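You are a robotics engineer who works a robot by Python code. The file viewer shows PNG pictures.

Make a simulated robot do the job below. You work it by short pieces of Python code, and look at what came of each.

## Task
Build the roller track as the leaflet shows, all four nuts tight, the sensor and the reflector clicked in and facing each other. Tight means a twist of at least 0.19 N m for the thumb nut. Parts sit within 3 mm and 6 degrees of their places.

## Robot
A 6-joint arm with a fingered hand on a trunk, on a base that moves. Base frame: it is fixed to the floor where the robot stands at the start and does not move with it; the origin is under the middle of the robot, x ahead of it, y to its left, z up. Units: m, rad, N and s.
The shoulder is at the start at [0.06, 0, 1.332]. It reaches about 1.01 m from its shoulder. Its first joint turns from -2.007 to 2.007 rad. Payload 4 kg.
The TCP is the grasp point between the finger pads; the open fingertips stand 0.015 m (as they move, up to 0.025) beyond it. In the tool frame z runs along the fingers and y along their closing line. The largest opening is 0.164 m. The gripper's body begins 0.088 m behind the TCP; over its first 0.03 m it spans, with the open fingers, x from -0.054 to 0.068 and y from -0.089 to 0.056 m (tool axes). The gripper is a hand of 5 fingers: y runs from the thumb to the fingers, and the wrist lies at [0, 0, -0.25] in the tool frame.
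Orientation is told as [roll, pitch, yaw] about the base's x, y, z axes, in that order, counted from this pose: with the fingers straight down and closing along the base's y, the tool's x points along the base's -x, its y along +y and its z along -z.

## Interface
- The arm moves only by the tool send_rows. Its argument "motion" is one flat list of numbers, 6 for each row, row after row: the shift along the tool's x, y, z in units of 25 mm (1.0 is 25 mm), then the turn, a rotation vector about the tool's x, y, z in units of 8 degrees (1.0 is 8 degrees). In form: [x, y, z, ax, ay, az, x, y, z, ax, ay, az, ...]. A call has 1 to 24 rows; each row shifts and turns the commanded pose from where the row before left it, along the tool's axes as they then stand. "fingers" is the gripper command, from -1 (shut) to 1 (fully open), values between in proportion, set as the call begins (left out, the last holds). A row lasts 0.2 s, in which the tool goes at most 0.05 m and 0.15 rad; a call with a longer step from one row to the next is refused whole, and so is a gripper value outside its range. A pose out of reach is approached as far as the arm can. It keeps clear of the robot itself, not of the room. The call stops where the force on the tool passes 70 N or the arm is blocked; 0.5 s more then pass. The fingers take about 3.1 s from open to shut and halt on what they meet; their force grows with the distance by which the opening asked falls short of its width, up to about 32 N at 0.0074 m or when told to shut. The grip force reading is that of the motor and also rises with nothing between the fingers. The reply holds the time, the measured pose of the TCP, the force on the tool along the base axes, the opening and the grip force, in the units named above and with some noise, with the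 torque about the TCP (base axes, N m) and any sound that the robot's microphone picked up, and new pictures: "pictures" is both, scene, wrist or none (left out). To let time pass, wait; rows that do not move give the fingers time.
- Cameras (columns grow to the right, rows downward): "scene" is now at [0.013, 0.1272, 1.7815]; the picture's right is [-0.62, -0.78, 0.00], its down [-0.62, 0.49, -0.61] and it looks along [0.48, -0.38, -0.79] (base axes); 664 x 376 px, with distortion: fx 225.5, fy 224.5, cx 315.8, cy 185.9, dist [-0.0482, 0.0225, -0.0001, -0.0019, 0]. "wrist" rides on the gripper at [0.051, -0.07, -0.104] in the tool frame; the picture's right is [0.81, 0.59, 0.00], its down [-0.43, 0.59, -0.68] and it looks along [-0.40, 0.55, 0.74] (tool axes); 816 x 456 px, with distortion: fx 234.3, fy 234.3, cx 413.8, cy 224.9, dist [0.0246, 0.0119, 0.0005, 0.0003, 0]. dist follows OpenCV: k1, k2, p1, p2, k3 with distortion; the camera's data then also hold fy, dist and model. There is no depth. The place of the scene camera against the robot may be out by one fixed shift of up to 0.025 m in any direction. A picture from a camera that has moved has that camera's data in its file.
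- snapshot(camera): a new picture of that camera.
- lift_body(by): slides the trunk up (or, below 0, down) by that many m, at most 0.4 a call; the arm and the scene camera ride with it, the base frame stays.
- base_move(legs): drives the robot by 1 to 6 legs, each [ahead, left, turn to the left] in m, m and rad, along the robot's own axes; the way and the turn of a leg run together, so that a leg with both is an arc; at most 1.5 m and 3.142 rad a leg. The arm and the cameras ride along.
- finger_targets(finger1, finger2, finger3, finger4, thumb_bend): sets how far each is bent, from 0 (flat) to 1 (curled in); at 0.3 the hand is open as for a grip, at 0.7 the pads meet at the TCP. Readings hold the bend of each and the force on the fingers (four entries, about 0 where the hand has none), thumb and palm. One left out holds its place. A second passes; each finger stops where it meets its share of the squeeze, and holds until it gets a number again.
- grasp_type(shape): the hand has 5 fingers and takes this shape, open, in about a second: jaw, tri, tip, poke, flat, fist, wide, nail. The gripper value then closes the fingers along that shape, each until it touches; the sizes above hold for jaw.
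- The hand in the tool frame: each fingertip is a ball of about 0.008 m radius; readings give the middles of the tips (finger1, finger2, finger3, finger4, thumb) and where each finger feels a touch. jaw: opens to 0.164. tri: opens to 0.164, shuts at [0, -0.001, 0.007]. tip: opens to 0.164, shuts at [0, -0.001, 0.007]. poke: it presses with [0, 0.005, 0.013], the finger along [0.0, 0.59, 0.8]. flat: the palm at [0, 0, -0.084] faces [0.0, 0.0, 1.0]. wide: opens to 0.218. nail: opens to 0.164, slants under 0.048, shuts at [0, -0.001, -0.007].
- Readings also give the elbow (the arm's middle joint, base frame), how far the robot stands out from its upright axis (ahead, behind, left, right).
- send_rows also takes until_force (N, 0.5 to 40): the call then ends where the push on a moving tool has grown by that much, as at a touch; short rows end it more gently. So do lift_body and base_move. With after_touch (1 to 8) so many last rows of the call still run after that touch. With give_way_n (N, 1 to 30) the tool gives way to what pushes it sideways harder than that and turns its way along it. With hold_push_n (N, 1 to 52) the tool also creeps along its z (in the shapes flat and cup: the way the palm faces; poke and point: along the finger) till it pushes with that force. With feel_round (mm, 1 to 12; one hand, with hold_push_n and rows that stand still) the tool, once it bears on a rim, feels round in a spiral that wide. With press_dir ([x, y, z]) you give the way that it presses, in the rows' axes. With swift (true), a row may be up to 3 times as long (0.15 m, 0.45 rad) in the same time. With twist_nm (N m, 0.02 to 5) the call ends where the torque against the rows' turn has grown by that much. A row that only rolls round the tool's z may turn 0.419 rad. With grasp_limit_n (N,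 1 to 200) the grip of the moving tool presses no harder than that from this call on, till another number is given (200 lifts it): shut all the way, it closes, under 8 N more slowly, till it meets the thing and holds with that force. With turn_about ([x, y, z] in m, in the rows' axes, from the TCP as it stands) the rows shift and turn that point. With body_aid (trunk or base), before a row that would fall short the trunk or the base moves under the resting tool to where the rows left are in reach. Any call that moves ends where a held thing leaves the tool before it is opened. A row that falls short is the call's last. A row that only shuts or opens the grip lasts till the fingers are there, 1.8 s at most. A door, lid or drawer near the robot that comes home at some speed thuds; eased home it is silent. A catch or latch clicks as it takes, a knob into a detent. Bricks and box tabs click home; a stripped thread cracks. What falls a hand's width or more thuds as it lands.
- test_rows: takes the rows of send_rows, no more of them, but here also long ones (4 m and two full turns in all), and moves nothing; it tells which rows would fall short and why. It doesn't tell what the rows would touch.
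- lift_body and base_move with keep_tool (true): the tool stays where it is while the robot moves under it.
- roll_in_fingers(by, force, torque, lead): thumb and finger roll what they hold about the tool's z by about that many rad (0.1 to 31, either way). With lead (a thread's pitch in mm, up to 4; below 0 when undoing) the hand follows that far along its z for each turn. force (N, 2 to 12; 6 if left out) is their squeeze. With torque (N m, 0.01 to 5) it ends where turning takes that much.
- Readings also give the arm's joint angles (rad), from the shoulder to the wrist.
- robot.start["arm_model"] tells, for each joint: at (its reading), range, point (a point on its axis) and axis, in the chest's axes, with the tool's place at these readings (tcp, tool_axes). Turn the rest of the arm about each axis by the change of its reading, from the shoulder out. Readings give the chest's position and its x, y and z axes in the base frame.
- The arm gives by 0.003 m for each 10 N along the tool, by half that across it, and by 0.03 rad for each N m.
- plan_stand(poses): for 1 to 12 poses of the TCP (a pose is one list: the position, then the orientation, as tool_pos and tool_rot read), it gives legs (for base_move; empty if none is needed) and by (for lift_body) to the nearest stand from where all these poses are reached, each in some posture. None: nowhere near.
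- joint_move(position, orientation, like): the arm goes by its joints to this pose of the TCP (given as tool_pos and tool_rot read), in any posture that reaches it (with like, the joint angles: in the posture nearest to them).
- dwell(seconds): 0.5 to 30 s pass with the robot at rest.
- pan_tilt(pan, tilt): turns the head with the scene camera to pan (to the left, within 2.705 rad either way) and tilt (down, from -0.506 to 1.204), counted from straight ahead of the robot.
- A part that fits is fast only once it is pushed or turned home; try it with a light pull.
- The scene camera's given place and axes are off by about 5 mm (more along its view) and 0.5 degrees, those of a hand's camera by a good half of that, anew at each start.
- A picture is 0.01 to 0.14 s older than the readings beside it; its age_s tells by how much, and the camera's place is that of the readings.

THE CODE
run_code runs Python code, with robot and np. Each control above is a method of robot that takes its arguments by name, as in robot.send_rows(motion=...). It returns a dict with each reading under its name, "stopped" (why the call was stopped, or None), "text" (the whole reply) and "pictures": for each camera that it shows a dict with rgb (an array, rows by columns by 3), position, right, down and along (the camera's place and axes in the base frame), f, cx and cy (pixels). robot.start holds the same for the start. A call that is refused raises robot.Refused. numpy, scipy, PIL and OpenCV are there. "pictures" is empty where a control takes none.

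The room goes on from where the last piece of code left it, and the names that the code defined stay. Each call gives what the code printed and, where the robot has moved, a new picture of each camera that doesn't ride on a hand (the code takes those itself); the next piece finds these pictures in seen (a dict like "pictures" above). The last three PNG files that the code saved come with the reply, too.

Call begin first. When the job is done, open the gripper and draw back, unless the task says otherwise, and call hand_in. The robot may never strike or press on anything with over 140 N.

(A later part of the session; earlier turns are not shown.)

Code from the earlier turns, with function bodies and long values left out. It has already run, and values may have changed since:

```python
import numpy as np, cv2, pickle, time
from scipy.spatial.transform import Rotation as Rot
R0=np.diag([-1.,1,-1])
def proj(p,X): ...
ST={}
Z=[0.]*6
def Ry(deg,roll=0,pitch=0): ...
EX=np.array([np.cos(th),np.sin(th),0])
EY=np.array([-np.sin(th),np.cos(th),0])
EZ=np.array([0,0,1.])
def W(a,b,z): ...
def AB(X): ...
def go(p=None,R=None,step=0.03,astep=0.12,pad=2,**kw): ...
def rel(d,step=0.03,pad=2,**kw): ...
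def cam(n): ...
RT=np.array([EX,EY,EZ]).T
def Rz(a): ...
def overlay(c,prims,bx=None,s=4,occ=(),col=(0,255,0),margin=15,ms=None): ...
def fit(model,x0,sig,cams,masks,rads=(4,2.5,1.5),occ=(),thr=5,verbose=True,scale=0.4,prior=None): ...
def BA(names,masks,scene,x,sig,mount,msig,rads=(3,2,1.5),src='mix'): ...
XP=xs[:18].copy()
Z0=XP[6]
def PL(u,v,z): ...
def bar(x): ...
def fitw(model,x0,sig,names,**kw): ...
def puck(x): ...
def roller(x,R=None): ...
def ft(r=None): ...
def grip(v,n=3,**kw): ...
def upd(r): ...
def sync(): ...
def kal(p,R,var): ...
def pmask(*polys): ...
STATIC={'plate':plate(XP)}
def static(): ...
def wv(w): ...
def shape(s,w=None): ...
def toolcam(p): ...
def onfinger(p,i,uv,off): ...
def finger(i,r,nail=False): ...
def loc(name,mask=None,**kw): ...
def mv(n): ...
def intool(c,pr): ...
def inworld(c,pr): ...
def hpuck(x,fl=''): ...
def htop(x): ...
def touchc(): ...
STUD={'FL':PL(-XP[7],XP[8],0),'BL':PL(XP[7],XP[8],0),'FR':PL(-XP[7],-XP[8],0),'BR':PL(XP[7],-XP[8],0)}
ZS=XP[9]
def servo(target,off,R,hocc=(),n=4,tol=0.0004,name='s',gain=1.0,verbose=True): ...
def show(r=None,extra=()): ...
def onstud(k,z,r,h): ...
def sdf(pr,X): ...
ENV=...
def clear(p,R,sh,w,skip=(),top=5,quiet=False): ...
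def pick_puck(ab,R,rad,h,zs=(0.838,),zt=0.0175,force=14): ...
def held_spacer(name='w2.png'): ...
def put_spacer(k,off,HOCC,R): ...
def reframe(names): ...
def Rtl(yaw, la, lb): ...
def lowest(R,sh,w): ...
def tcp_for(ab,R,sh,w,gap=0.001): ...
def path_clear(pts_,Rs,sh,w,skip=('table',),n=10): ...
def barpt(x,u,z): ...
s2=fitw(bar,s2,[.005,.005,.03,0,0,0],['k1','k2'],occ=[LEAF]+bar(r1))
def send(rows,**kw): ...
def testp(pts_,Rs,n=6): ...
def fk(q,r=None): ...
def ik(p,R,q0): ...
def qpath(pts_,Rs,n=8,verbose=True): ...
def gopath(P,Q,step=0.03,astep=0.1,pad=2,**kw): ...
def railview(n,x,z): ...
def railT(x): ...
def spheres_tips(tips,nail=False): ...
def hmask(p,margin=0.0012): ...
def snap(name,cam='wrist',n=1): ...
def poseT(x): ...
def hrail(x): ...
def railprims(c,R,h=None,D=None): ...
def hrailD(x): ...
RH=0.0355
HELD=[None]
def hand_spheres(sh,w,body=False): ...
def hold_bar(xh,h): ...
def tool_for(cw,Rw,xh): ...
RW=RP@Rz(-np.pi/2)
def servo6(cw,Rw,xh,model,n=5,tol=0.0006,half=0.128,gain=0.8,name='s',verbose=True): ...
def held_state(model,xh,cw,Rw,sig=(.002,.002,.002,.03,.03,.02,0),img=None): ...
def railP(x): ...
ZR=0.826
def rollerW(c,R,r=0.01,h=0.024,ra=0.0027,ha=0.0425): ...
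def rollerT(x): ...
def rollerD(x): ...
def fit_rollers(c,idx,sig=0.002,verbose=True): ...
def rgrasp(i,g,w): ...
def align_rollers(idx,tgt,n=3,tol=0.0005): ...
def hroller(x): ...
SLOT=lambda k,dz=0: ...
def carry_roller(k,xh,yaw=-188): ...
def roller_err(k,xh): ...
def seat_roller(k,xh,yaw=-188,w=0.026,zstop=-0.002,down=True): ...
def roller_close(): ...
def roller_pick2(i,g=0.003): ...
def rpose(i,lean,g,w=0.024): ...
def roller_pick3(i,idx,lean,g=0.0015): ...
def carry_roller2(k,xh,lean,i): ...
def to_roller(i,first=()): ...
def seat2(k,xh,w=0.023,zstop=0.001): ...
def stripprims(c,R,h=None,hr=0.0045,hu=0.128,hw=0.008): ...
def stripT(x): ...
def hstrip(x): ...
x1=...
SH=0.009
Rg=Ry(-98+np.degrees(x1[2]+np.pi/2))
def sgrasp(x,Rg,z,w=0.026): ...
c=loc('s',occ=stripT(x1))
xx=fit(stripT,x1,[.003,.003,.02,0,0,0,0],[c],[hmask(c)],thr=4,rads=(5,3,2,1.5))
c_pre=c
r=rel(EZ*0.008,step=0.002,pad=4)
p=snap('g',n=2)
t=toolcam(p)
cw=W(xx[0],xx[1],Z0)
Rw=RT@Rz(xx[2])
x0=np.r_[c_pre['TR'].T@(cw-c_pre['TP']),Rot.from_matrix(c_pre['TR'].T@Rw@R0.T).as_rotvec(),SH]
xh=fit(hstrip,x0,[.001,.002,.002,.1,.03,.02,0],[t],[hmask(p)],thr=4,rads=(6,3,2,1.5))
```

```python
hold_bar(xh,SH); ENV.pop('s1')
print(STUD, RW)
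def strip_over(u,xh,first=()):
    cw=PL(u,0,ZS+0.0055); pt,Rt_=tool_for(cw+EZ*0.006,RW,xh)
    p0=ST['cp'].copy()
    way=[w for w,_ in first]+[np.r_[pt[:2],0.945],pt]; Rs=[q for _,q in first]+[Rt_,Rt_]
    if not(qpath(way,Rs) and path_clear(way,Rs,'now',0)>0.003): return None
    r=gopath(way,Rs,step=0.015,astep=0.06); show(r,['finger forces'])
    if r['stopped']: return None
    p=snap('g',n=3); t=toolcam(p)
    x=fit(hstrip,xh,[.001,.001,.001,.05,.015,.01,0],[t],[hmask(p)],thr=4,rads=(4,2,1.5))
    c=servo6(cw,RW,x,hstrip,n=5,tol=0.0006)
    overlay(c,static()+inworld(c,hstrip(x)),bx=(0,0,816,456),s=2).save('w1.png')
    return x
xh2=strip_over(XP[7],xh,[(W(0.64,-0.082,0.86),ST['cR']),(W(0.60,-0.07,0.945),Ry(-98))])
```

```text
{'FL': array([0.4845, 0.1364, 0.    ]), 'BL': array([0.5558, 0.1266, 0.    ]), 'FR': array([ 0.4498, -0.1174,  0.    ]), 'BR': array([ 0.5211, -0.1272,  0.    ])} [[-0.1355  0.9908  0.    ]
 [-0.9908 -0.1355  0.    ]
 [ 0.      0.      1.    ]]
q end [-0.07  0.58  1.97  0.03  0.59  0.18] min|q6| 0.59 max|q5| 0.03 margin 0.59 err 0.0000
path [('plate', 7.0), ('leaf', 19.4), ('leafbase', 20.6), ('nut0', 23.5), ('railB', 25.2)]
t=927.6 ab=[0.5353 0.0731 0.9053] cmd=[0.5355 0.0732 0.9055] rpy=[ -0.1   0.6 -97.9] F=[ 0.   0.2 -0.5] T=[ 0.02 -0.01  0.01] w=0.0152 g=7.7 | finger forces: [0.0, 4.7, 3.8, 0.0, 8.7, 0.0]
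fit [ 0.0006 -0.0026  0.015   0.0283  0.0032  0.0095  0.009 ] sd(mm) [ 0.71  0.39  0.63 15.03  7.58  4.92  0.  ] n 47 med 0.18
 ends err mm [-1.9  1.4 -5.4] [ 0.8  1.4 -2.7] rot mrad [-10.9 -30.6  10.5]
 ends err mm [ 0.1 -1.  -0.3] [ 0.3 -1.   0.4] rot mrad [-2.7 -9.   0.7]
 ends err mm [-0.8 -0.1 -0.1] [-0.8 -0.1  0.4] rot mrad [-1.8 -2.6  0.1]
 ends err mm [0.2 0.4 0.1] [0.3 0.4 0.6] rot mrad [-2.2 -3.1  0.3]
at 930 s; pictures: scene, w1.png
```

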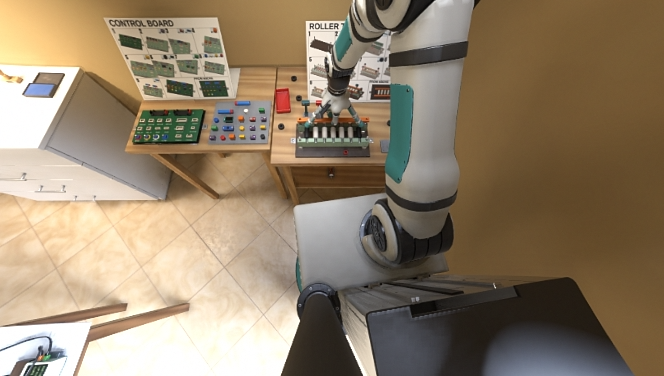

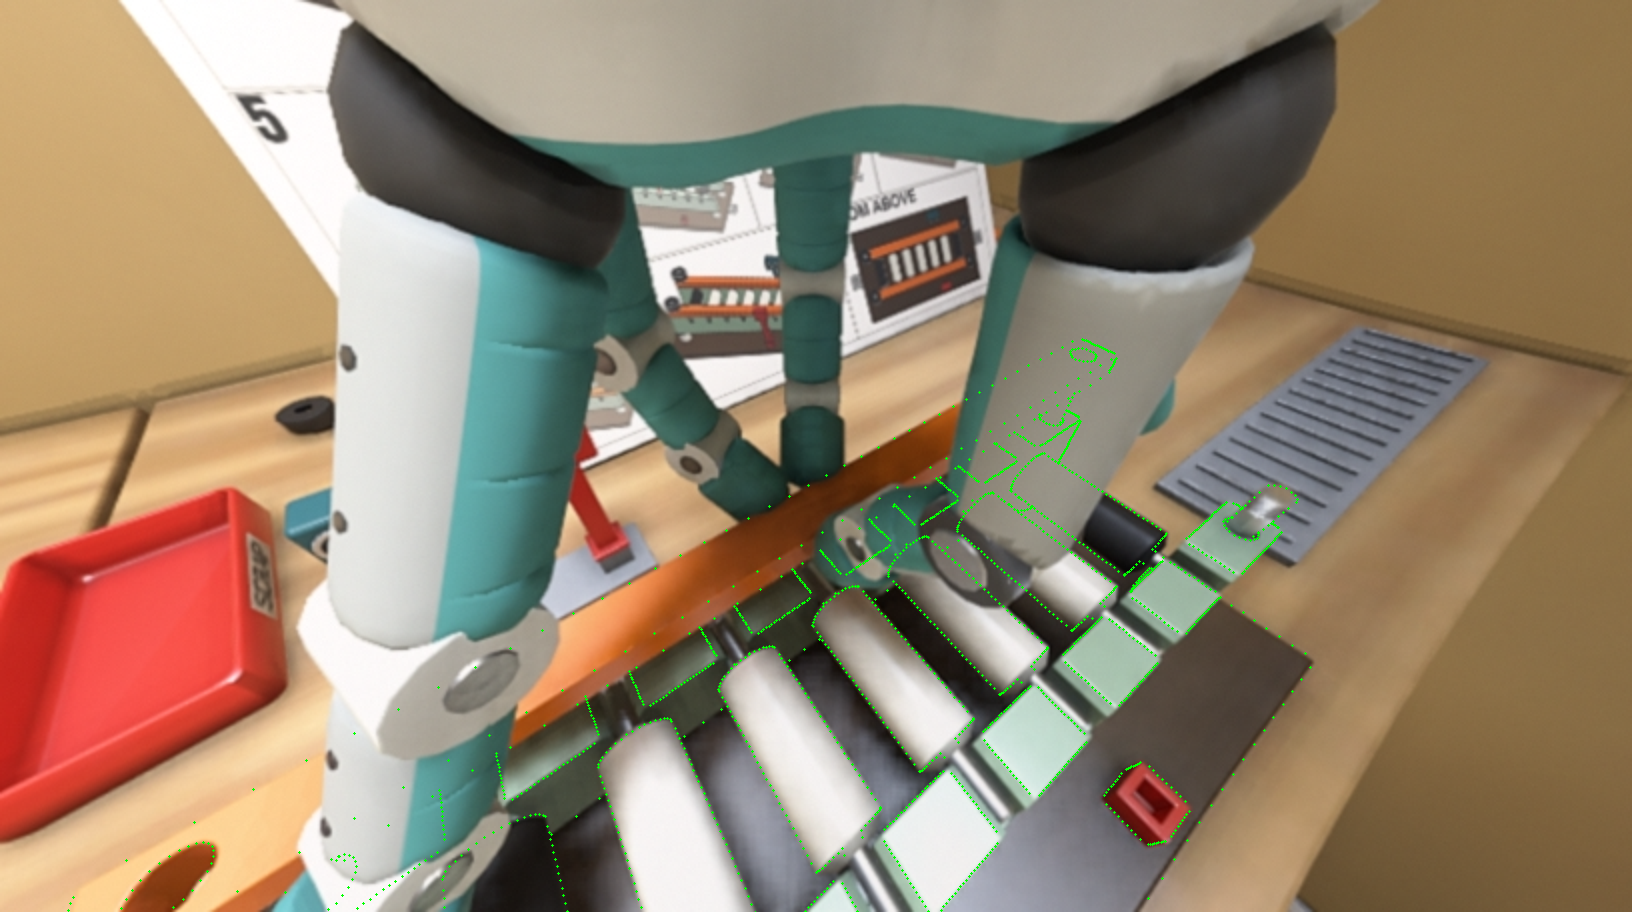

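```python
r=rel(EZ*-0.009,step=0.001,until_force=1.6,pad=3); show(r,['finger forces'])
x=held_state(hstrip,xh2,PL(XP[7],0,ZS+0.0015),RW,sig=(.001,.001,.001,.03,.02,.01,0),img='w1.png')
```

```text
t=933.1 ab=[0.5329 0.0735 0.8917] cmd=[0.5351 0.0737 0.8909] rpy=[  1.6   0.  -97.2] F=[-0.  -0.2  0. ] T=[-0.02  0.02  0.01] w=0.0147 g=8.4 | finger forces: [0.0, 4.2, 4.2, 0.1, 8.3, 0.1]
 in hand d [-0.3  0.  -0.  13.   1.7 -2. ] ends rel. target [array([-0.9,  0.1, -4.3]), array([-0.6,  0.1, -5.2])]
at 933 s; pictures: scene, w1.png
```

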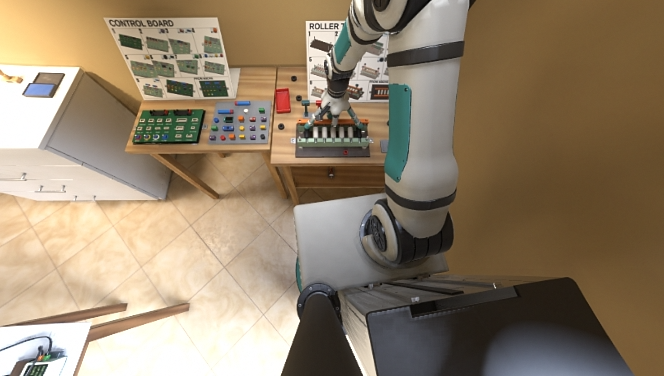

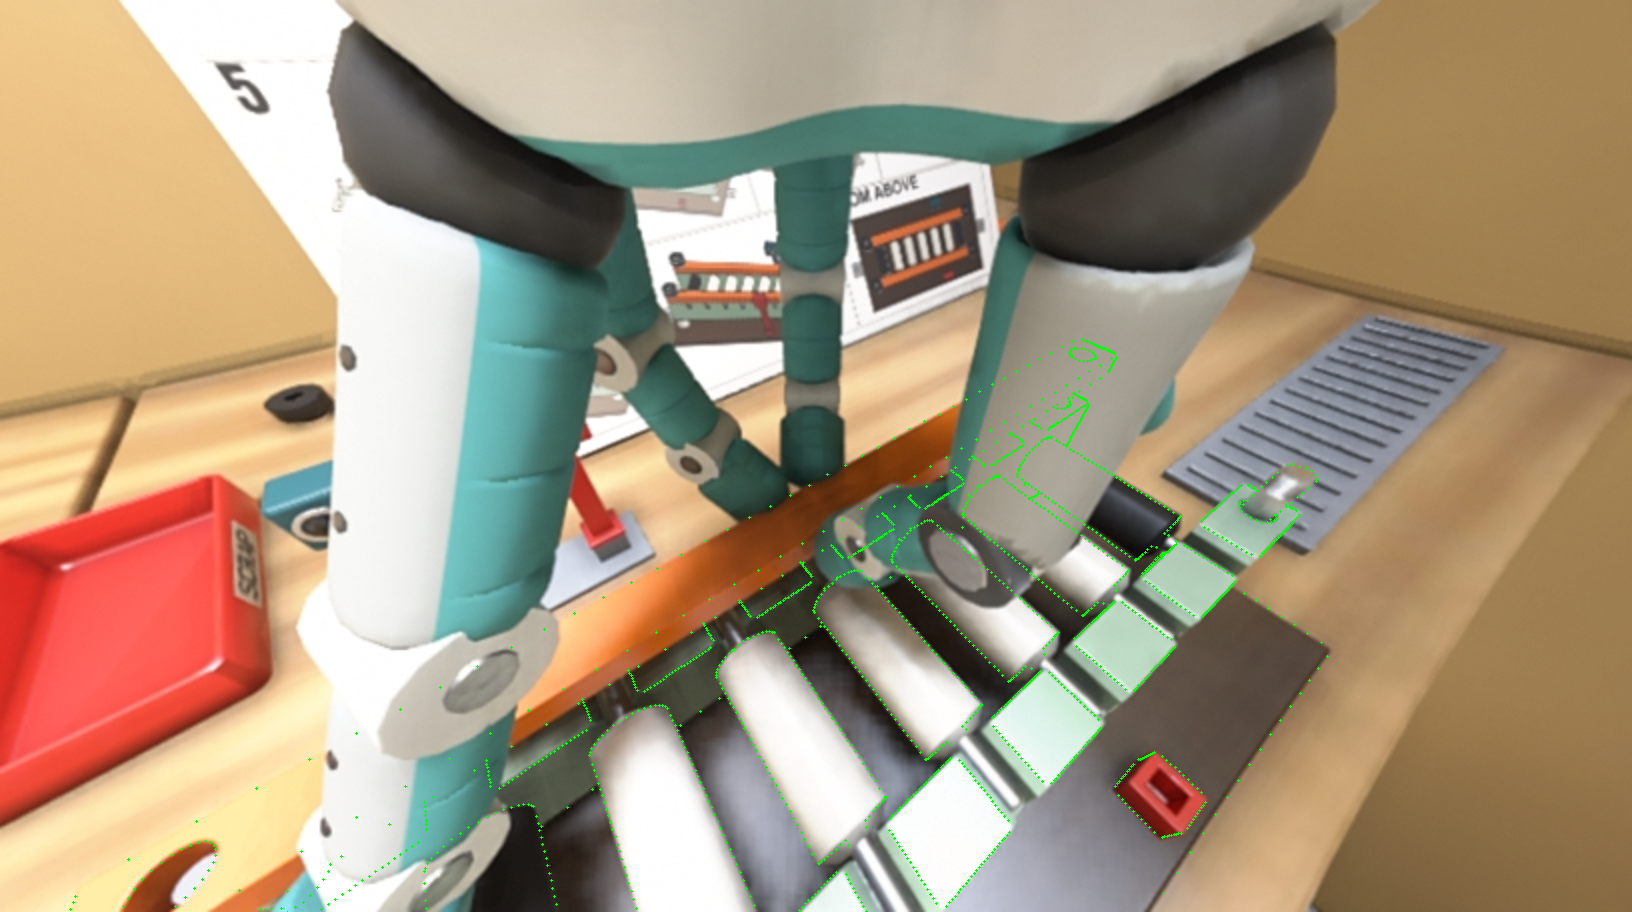

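```python
r=rel(EZ*-0.017,step=0.001,until_force=2.2,pad=3); show(r,['finger forces'])
x=held_state(hstrip,xh2,PL(XP[7],0,ZR+RH),RW,sig=(.001,.001,.001,.03,.02,.01,0),img='w1.png')
```

```text
t=937.2 ab=[0.5335 0.0745 0.878 ] cmd=[0.5335 0.0745 0.878 ] rpy=[  1.6   0.  -97.2] F=[-0.1  0.8  0.9] T=[0.04 0.01 0.  ] w=0.0158 g=8.0 STOP: stopped in row 18: the force on the tool changed by as much as was asked | finger forces: [0.0, 4.5, 4.6, 0.0, 10.1, 0.0]
 in hand d [-0.1  0.7 -0.2 -3.9 -5.4  2.8] ends rel. target [array([0.7, 0.8, 1.4]), array([-0.4,  0.8,  2.4])]
at 937 s; pictures: scene, w1.png
```

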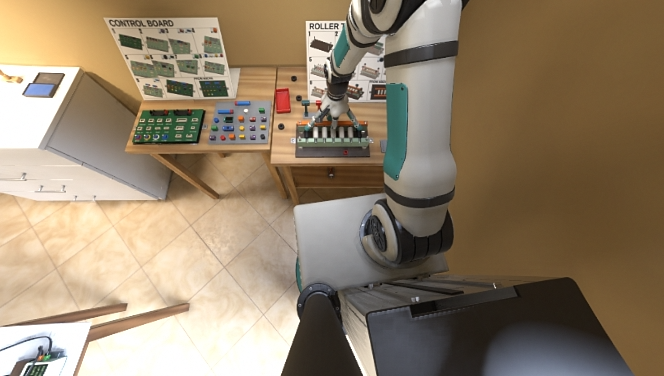

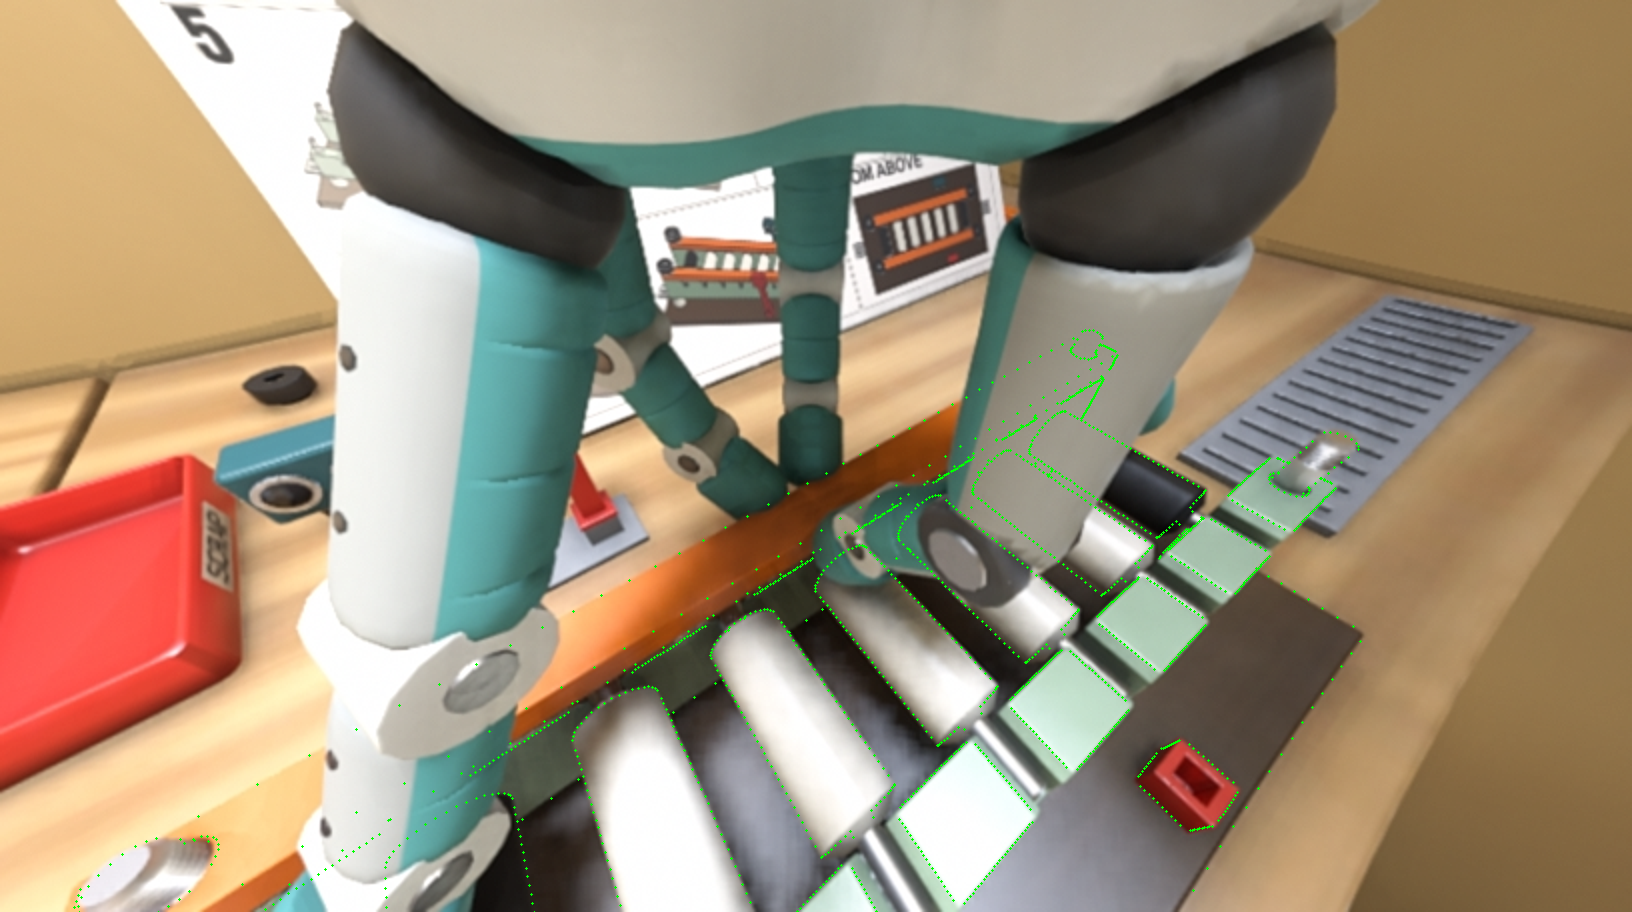

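```python
r=rel(EZ*0.0012,step=0.001,pad=3); show(r,['finger forces'])
r=grip(wv(0.024),n=4); show(r,['finger forces']); HELD[0]=None
r=rel(EZ*0.012,step=0.003,until_force=3); show(r)
r=rel(EZ*0.04-EX*0.02,step=0.015); show(r)
def stripP(x): return stripprims(PL(x[0],x[1],x[2]),Rot.from_rotvec(EX*x[4]).as_matrix()@RW@Rz(x[3]))
x0=[XP[7],0,ZR+RH,0,0]
p=snap('s',n=2); c=loc('s',occ=stripP(x0))
xs=fit(stripP,x0,[.001,.001,.002,.005,.01],[c],[hmask(c)],thr=4,rads=(4,2,1.5),occ=STATIC['plate'])
STATIC['stripB']=stripP(x0)
overlay(c,static(),bx=(0,0,816,456),s=2).save('w1.png')
```

```text
t=938.3 ab=[0.5349 0.0738 0.8816] cmd=[0.5342 0.0741 0.8804] rpy=[  1.6   0.  -97.2] F=[-0.1 -0.  -0.3] T=[-0.01 -0.   -0.02] w=0.0158 g=7.8 | finger forces: [0.0, 4.3, 4.4, 0.0, 8.9, 0.0]
t=940.2 ab=[0.5349 0.0738 0.8817] cmd=[0.5342 0.0741 0.8804] rpy=[  1.6   0.  -97.2] F=[-0.2 -0.1 -0.2] T=[ 0.    0.   -0.02] w=0.0235 g=0.1 | finger forces: [0.0, 0.0, 0.0, 0.1, 0.0, 0.0]
t=941.8 ab=[0.5353 0.0751 0.8926] cmd=[0.5346 0.0745 0.8924] rpy=[  1.6   0.  -97.2] F=[0.1 0.5 0.4] T=[ 0.01  0.04 -0.02] w=0.0235 g=0.1
t=943.0 ab=[0.5149 0.0751 0.9335] cmd=[0.5147 0.0746 0.9327] rpy=[  1.6   0.  -97.2] F=[-0.  -0.   0.6] T=[ 0.01 -0.02 -0.03] w=0.0235 g=0.1
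loc s TP [0.5155 0.0751 0.9334] -cmd [0.8 0.4 0.6] rot [-1.1  1.3 -0.3] sd [0.09 0.09 0.11 0.98 0.94 0.43] n 837 med 0.25
fit [ 0.036   0.      0.8619 -0.0003 -0.0017] sd(mm) [0.44 0.4  0.82 3.22 6.01] n 94 med 0.1
at 943 s; pictures: scene, w1.png
```

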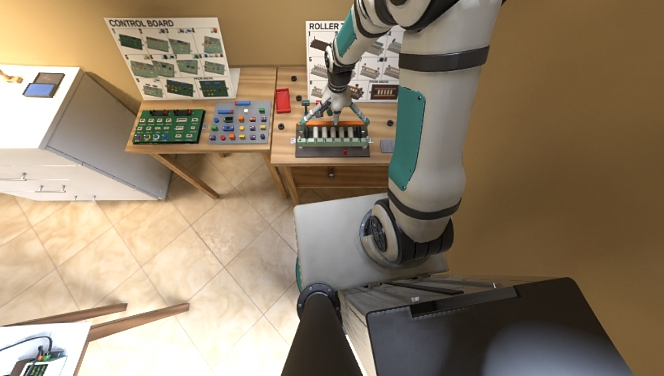

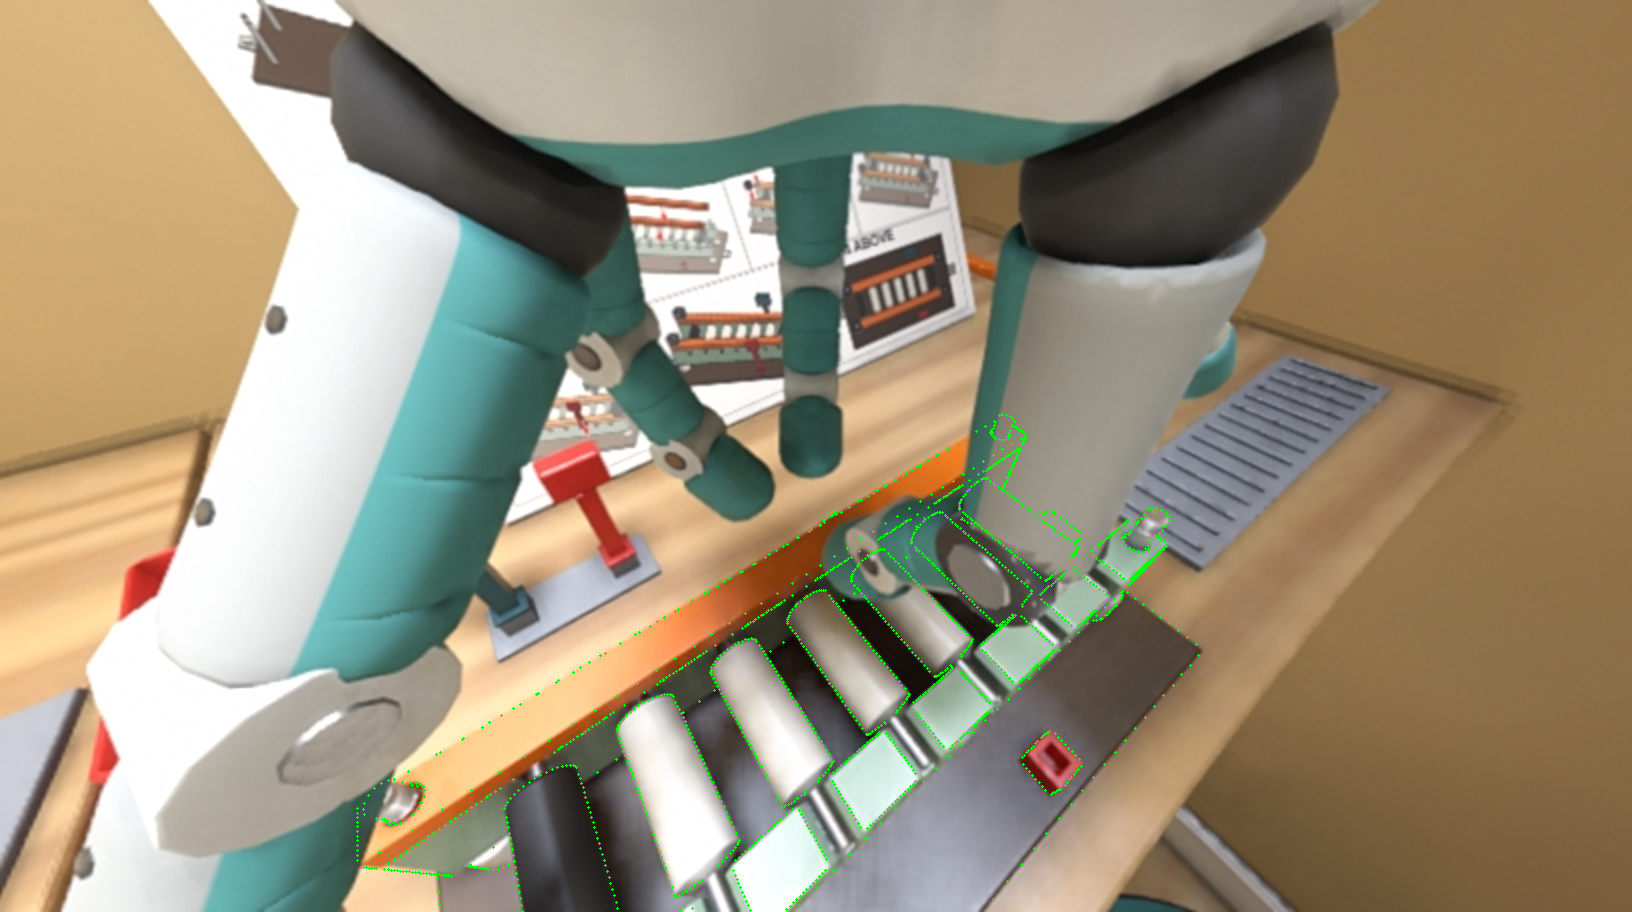

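```python
x2=np.array([s2[0],s2[1],s2[2]+np.pi,SH,0.0045,0.128,0.008])
Rg=Ry(-8+np.degrees(s2[2]))
for l in (0,3):
    Rl=Rot.from_rotvec(-EX*np.radians(l)).as_matrix()@Rg; clear(sgrasp(x2,Rg,0.816),Rl,'tip',0.026)
way=[W(0.52,-0.05,0.94),W(0.55,-0.22,0.93),W(0.60,-0.31,0.90),sgrasp(x2,Rg,0.87),sgrasp(x2,Rg,0.835)]
Rs=[Ry(-70),Ry(-15),Rg,Rg,Rg]
if qpath(way,Rs) and path_clear(way,Rs,'tip',0.026)>0.005:
    r=grip(wv(0.028),n=2)
    r=gopath(way[:3],Rs[:3],step=0.025,astep=0.1); show(r,['elbow'])
    p=snap('u',n=2); c=cam('u')
    xx=fit(stripT,x2,[.004,.003,.02,0,0,0,0],[c],[hmask(c)],thr=4,rads=(5,3,2,1.5))
    overlay(c,stripT(xx),bx=(0,0,816,456),s=2).save('w1.png')
```

```text
clear [('table', np.float64(0.1)), ('s2', np.float64(3.0)), ('wallR', np.float64(12.8)), ('leaf', np.float64(26.0)), ('leafbase', np.float64(42.9))]
clear [('table', np.float64(-0.8)), ('s2', np.float64(2.6)), ('wallR', np.float64(18.6)), ('leaf', np.float64(23.4)), ('leafbase', np.float64(41.2))]
q end [ 0.57  1.24  0.9   0.    1.   -2.01] min|q6| 0.59 max|q5| 0.01 margin 0.38 err 0.0000
path [('wallR', 12.8), ('s2', 12.9), ('leaf', 24.3), ('plate', 43.8), ('stripB', 48.9)]
t=949.2 ab=[ 0.5988 -0.311   0.9012] cmd=[ 0.5991 -0.3107  0.9008] rpy=[ 0.3 -0.2 -7.8] F=[-0.  -0.1  0.1] T=[ 0.02  0.   -0.02] w=0.0279 g=0.0 | elbow: [0.2893, -0.2065, 1.4074]
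fit [ 0.706  -0.3257  3.1509  0.009   0.0045  0.128   0.008 ] sd(mm) [0.11 0.54 4.66 0.   0.   0.   0.  ] n 62 med 0.21
at 949 s; pictures: scene, w1.png
```

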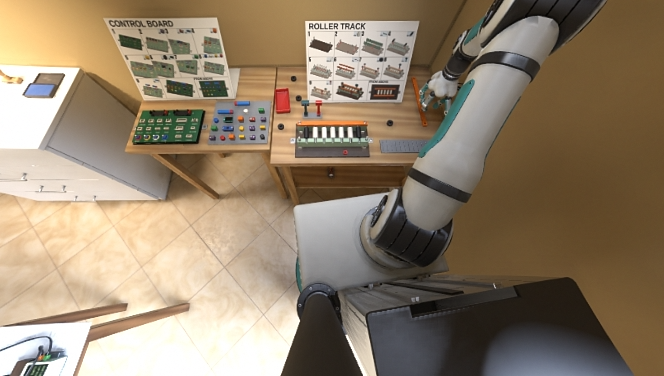

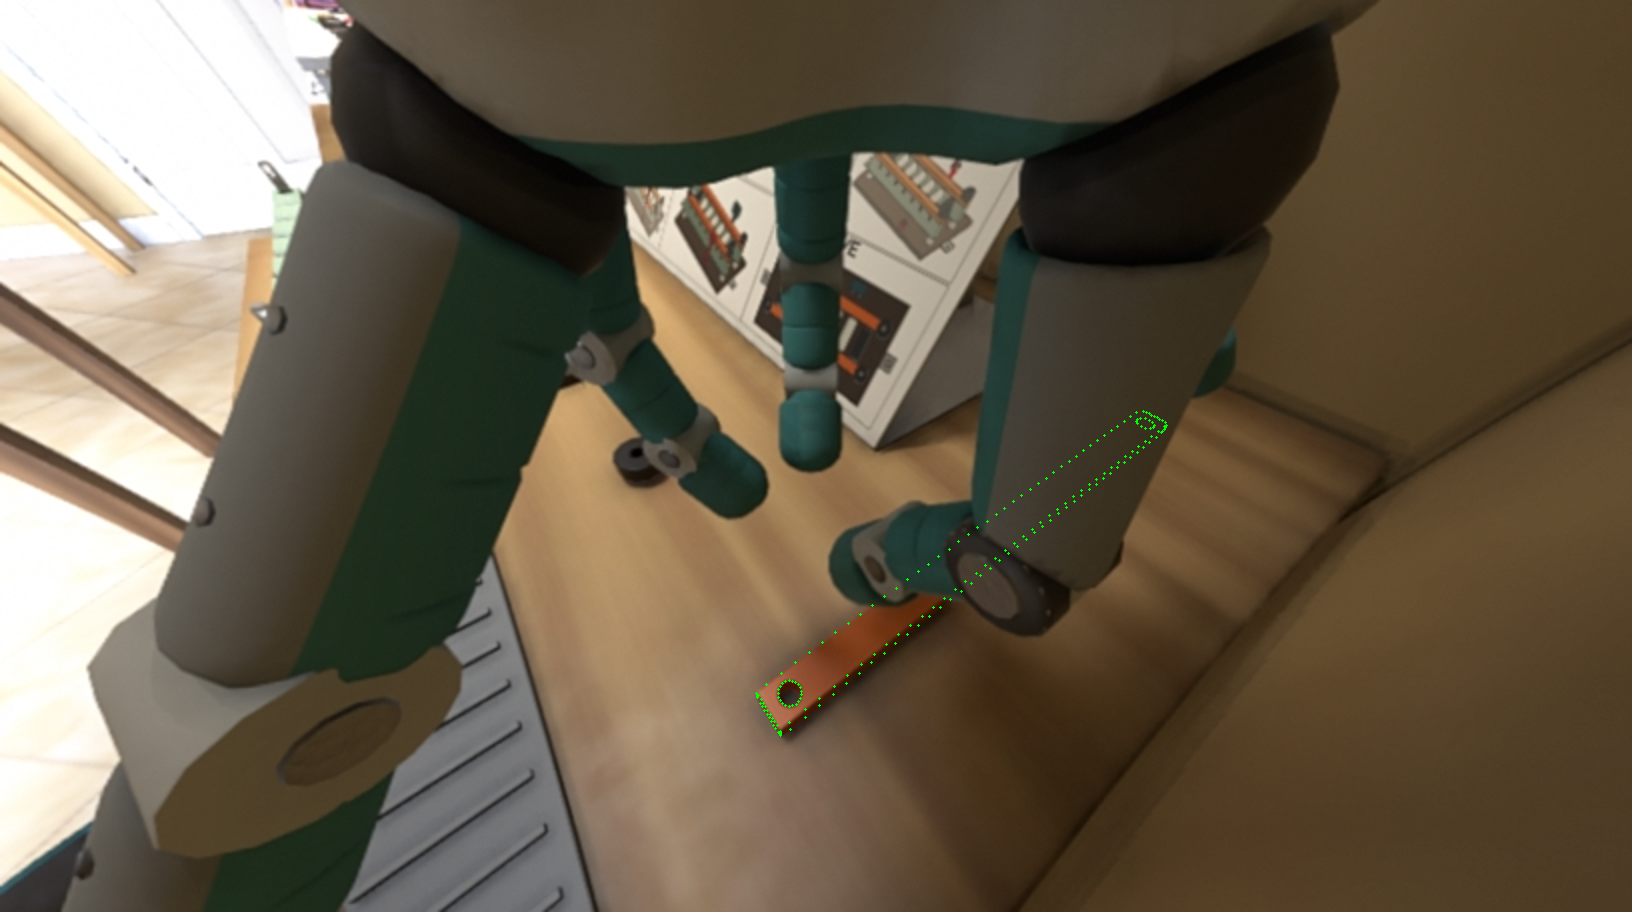

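```python
x2[:2]=xx[:2]
r=gopath([sgrasp(x2,Rg,0.87)+EY*0.005,sgrasp(x2,Rg,0.835)],[Rg,Rg],step=0.012,until_force=4); show(r)
if not r['stopped']:
    p=snap('s',n=2); c=cam('s')
    xx=fit(stripT,x2,[.002,.003,.02,0,0,0,0],[c],[hmask(c)],thr=4,rads=(5,3,2,1.5))
    r=go(sgrasp(xx,Rg,0.822),Rg,step=0.004,until_force=2.5); show(r)
    r=rel(EZ*-0.008,step=0.0008,until_force=2.5); show(r,['finger forces','touch'])
    p=snap('s',n=2); c=cam('s')
    xx=fit(stripT,x2,[.002,.003,.02,0,0,0,0],[c],[hmask(c)],thr=4,rads=(5,3,2,1.5))
    overlay(c,stripT(xx),bx=(0,0,816,456),s=2).save('w1.png'); print(AB(c['TP']))
```

```text
t=955.7 ab=[ 0.7061 -0.3234  0.8334] cmd=[ 0.706  -0.3235  0.8342] rpy=[-0.2 -0.1 -7. ] F=[ 0.1 -0.1  0.3] T=[ 0.01 -0.03  0.01] w=0.0279 g=0.1
fit [ 0.706  -0.3258  3.156   0.009   0.0045  0.128   0.008 ] sd(mm) [2.   0.09 1.22 0.   0.   0.   0.  ] n 66 med 0.24
t=957.3 ab=[ 0.7077 -0.3235  0.8218] cmd=[ 0.7065 -0.3237  0.8219] rpy=[-0.2 -0.1 -7. ] F=[ 0.1 -0.4  0. ] T=[-0.01 -0.01 -0.02] w=0.0279 g=0.1
t=960.0 ab=[ 0.7084 -0.3255  0.8163] cmd=[ 0.7084 -0.3255  0.8163] rpy=[-0.2 -0.1 -7. ] F=[0.2 0.  1.4] T=[0.05 0.01 0.03] w=0.0286 g=0.1 STOP: stopped in row 11: the force on the tool changed by as much as was asked | finger forces: [0.0, 0.2, 0.7, 0.0, 0.0, 0.0] | touch: [None, None, [-0.0109, 0.0173, 0.0159], None, None]
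fit [ 0.706  -0.3265  3.156   0.009   0.0045  0.128   0.008 ] sd(mm) [2.   0.08 1.42 0.   0.   0.   0.  ] n 65 med 0.23
[ 0.7082 -0.3255  0.8162]
at 960 s; pictures: scene, w1.png
```

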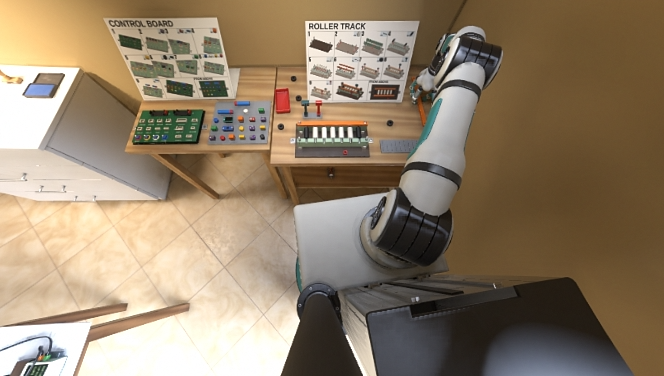

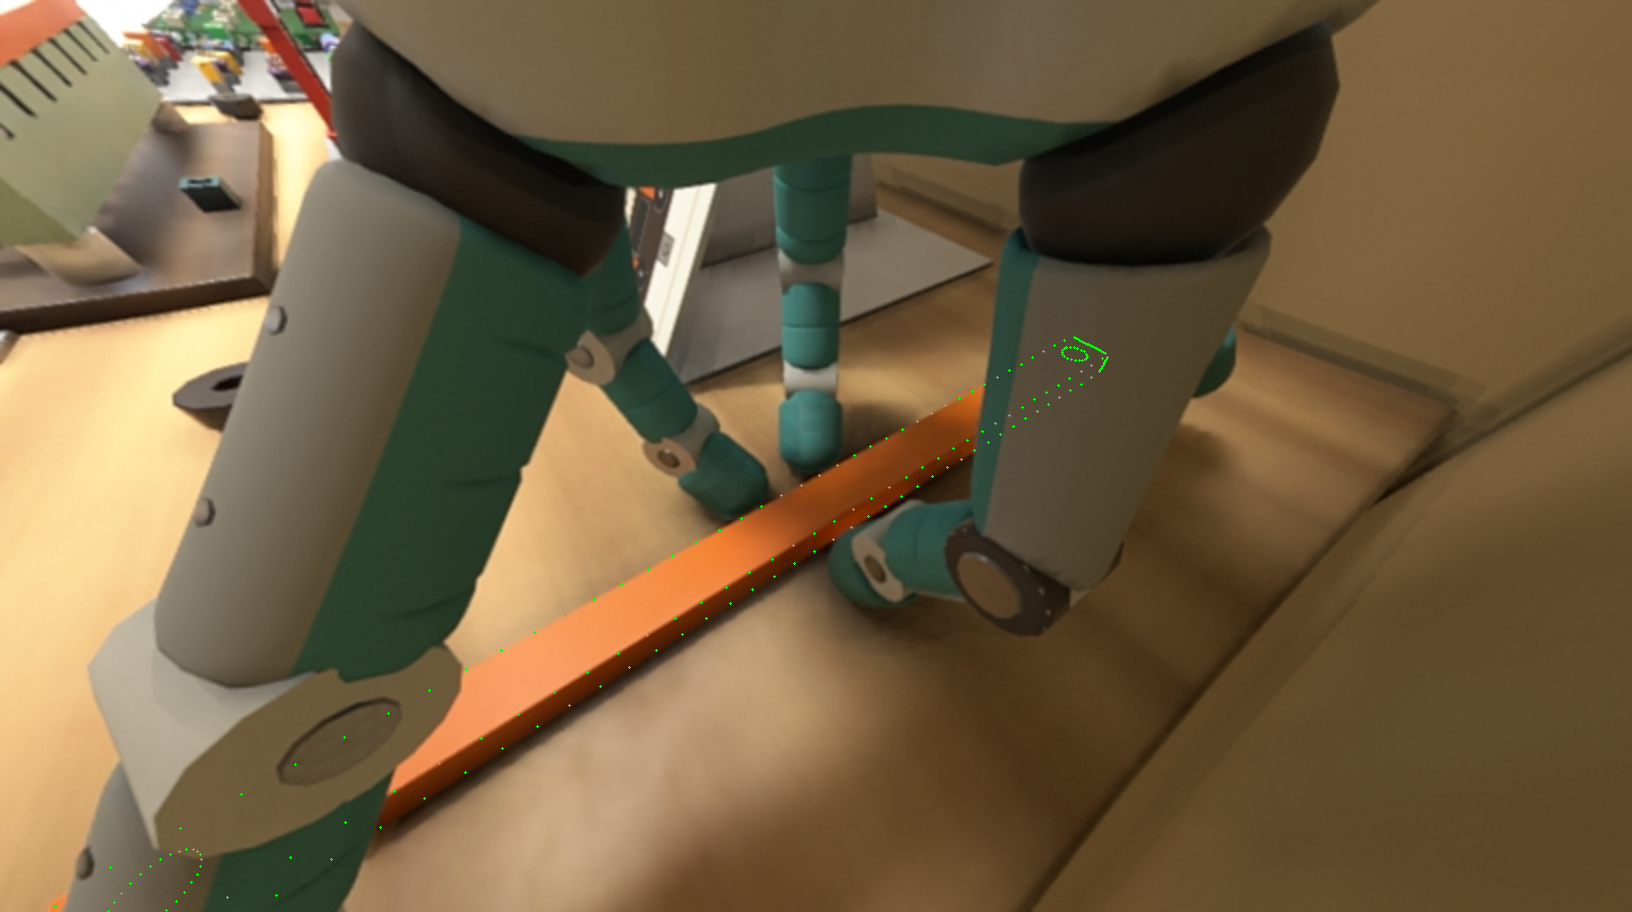

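```python
c_pre=c
r=send([Z]*9,fingers=-1.0,grasp_limit_n=8,hold_push_n=3); sync(); show(r,['finger forces','touch','fingertips'])
r=rel(EZ*0.008,step=0.002,pad=4); show(r,['finger forces','touch'])
p=snap('g',n=2); t=toolcam(p)
cw=W(xx[0],xx[1],Z0); Rw=RT@Rz(xx[2])
x0=np.r_[c_pre['TR'].T@(cw-c_pre['TP']),Rot.from_matrix(c_pre['TR'].T@Rw@R0.T).as_rotvec(),SH]; print(x0)
xh=fit(hstrip,x0,[.001,.002,.001,.03,.03,.02,0],[t],[hmask(p)],thr=4,rads=(6,3,2,1.5))
overlay(t,hstrip(xh),bx=(0,0,816,456),s=2).save('w1.png')
```

```text
t=962.4 ab=[ 0.7079 -0.325   0.8158] cmd=[ 0.7079 -0.325   0.8158] rpy=[-0.2 -0.1 -7.2] F=[ 0.1 -0.4  2.9] T=[-0.03  0.01  0.03] w=0.0169 g=8.3 | finger forces: [0.0, 4.5, 4.2, 0.0, 9.6, 0.0] | fingertips: [[0.0908, -0.03, 0.0052], [0.0089, 0.0121, 0.0064], [-0.0092, 0.0122, 0.0063], [-0.0895, -0.0293, 0.0047], [0.0005, -0.0152, 0.0064]] | touch: [None, [0.0095, 0.0068, 0.0075], [-0.0078, 0.007, 0.0063], None, [0.0, -0.0108, 0.0081]]
t=964.3 ab=[ 0.709  -0.3241  0.8214] cmd=[ 0.7085 -0.3245  0.8226] rpy=[-0.  -0.1 -7. ] F=[ 0.1 -0.1 -0.5] T=[ 0.    0.   -0.03] w=0.0158 g=8.2 | finger forces: [0.0, 3.8, 3.8, 0.0, 7.7, 0.1] | touch: [None, [0.008, 0.0062, 0.0057], [-0.009, 0.0055, 0.0062], None, [0.0005, -0.0094, 0.0056]]
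[ 0.0022 -0.0009  0.0153 -0.0036 -0.0022 -3.1399  0.009 ]
fit [ 0.0017 -0.0018  0.015  -0.0045  0.0358 -3.1351  0.009 ] sd(mm) [ 0.51  0.42  0.66 12.45 16.39  5.13  0.  ] n 57 med 0.22
at 964 s; pictures: scene, w1.png
```

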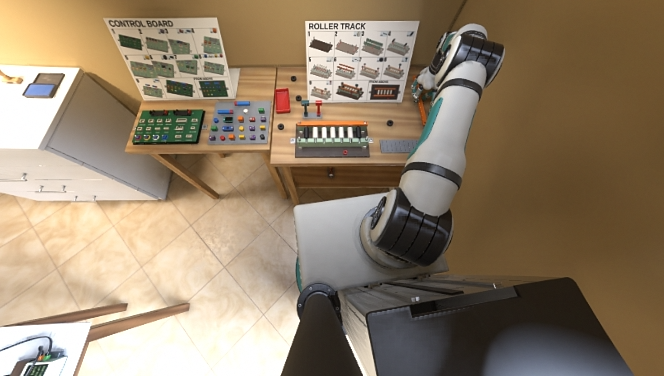

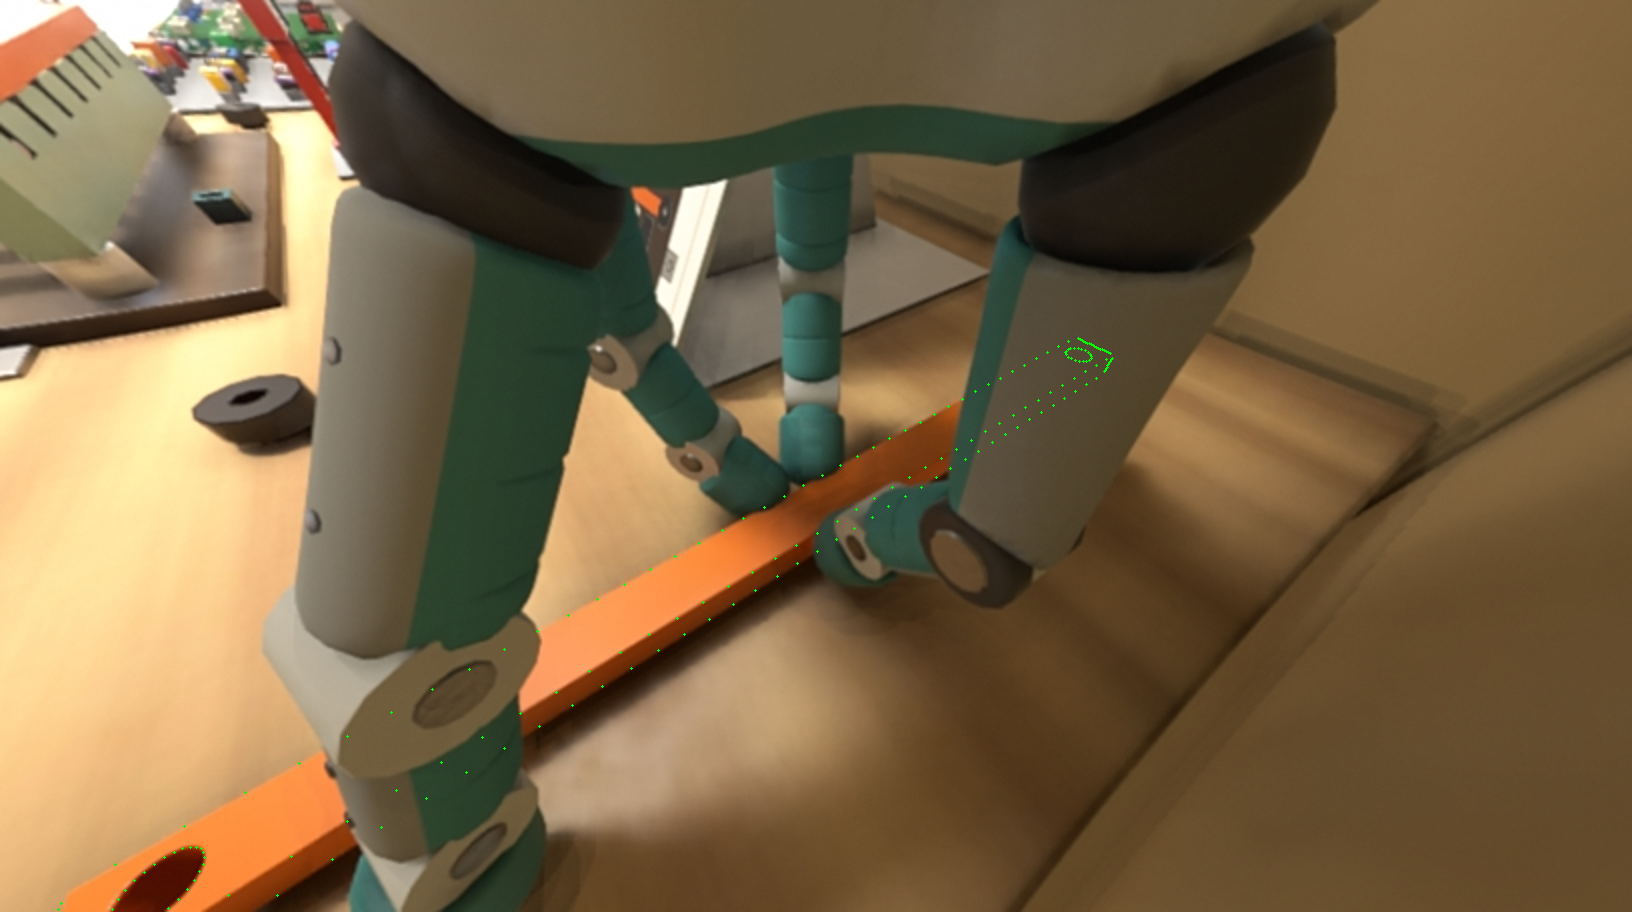

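```python
c_,Rh=poseT(xh); xh=np.r_[c_,Rot.from_matrix(Rh@Rz(np.pi)@R0.T).as_rotvec(),SH]; print(xh)
hold_bar(xh,SH); ENV.pop('s2')
p0=AB(ST['cp'])
first=[(W(p0[0],p0[1]+0.003,0.86),ST['cR']),(W(0.62,-0.312,0.90),Ry(-8)),(W(0.52,-0.29,0.93),Ry(-8)),(W(0.50,-0.20,0.945),Ry(-30)),(W(0.48,-0.10,0.945),Ry(-80))]
xh2=strip_over(-XP[7],xh,first)
```

```text
[ 0.0017 -0.0018  0.015   0.0228  0.0029  0.0063  0.009 ]
q end [-0.12  0.44  2.22 -0.02  0.46  0.27] min|q6| 0.46 max|q5| 0.02 margin 0.33 err 0.0000
path [('plate', 7.0), ('wallR', 12.2), ('leaf', 24.7), ('railF', 25.2), ('slot3', 26.1)]
t=977.5 ab=[0.4617 0.0721 0.9052] cmd=[0.4611 0.0725 0.904 ] rpy=[  1.4  -0.1 -97.3] F=[ 0.3  0.3 -0.3] T=[ 0.01 -0.01  0.01] w=0.0156 g=7.3 | finger forces: [0.0, 4.2, 4.5, 0.1, 8.7, 0.0]
fit [ 0.002  -0.0025  0.0146  0.0305  0.0047 -0.0052  0.009 ] sd(mm) [ 0.52  0.36  0.6  12.25  7.08  4.54  0.  ] n 58 med 0.17
 ends err mm [ 3.3  0.4 -5. ] [ 0.   0.4 -4.3] rot mrad [ -2.9  -5.8 -12.9]
 ends err mm [ 1.3 -0.9 -0.8] [ 0.2 -0.9 -0.4] rot mrad [-1.5 -5.5 -4. ]
 ends err mm [ 0.5  0.7 -0.6] [-0.4  0.7 -0.5] rot mrad [-0.5  2.3 -3.6]
 ends err mm [-0.4 -0.3 -0.5] [ 0.9 -0.3 -0.7] rot mrad [0.7 1.4 5. ]
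 ends err mm [ 0.3 -0.3  1. ] [ 0.1 -0.3  0.4] rot mrad [ 2.2 -1.  -0.7]
at 981 s; pictures: scene, w1.png
```

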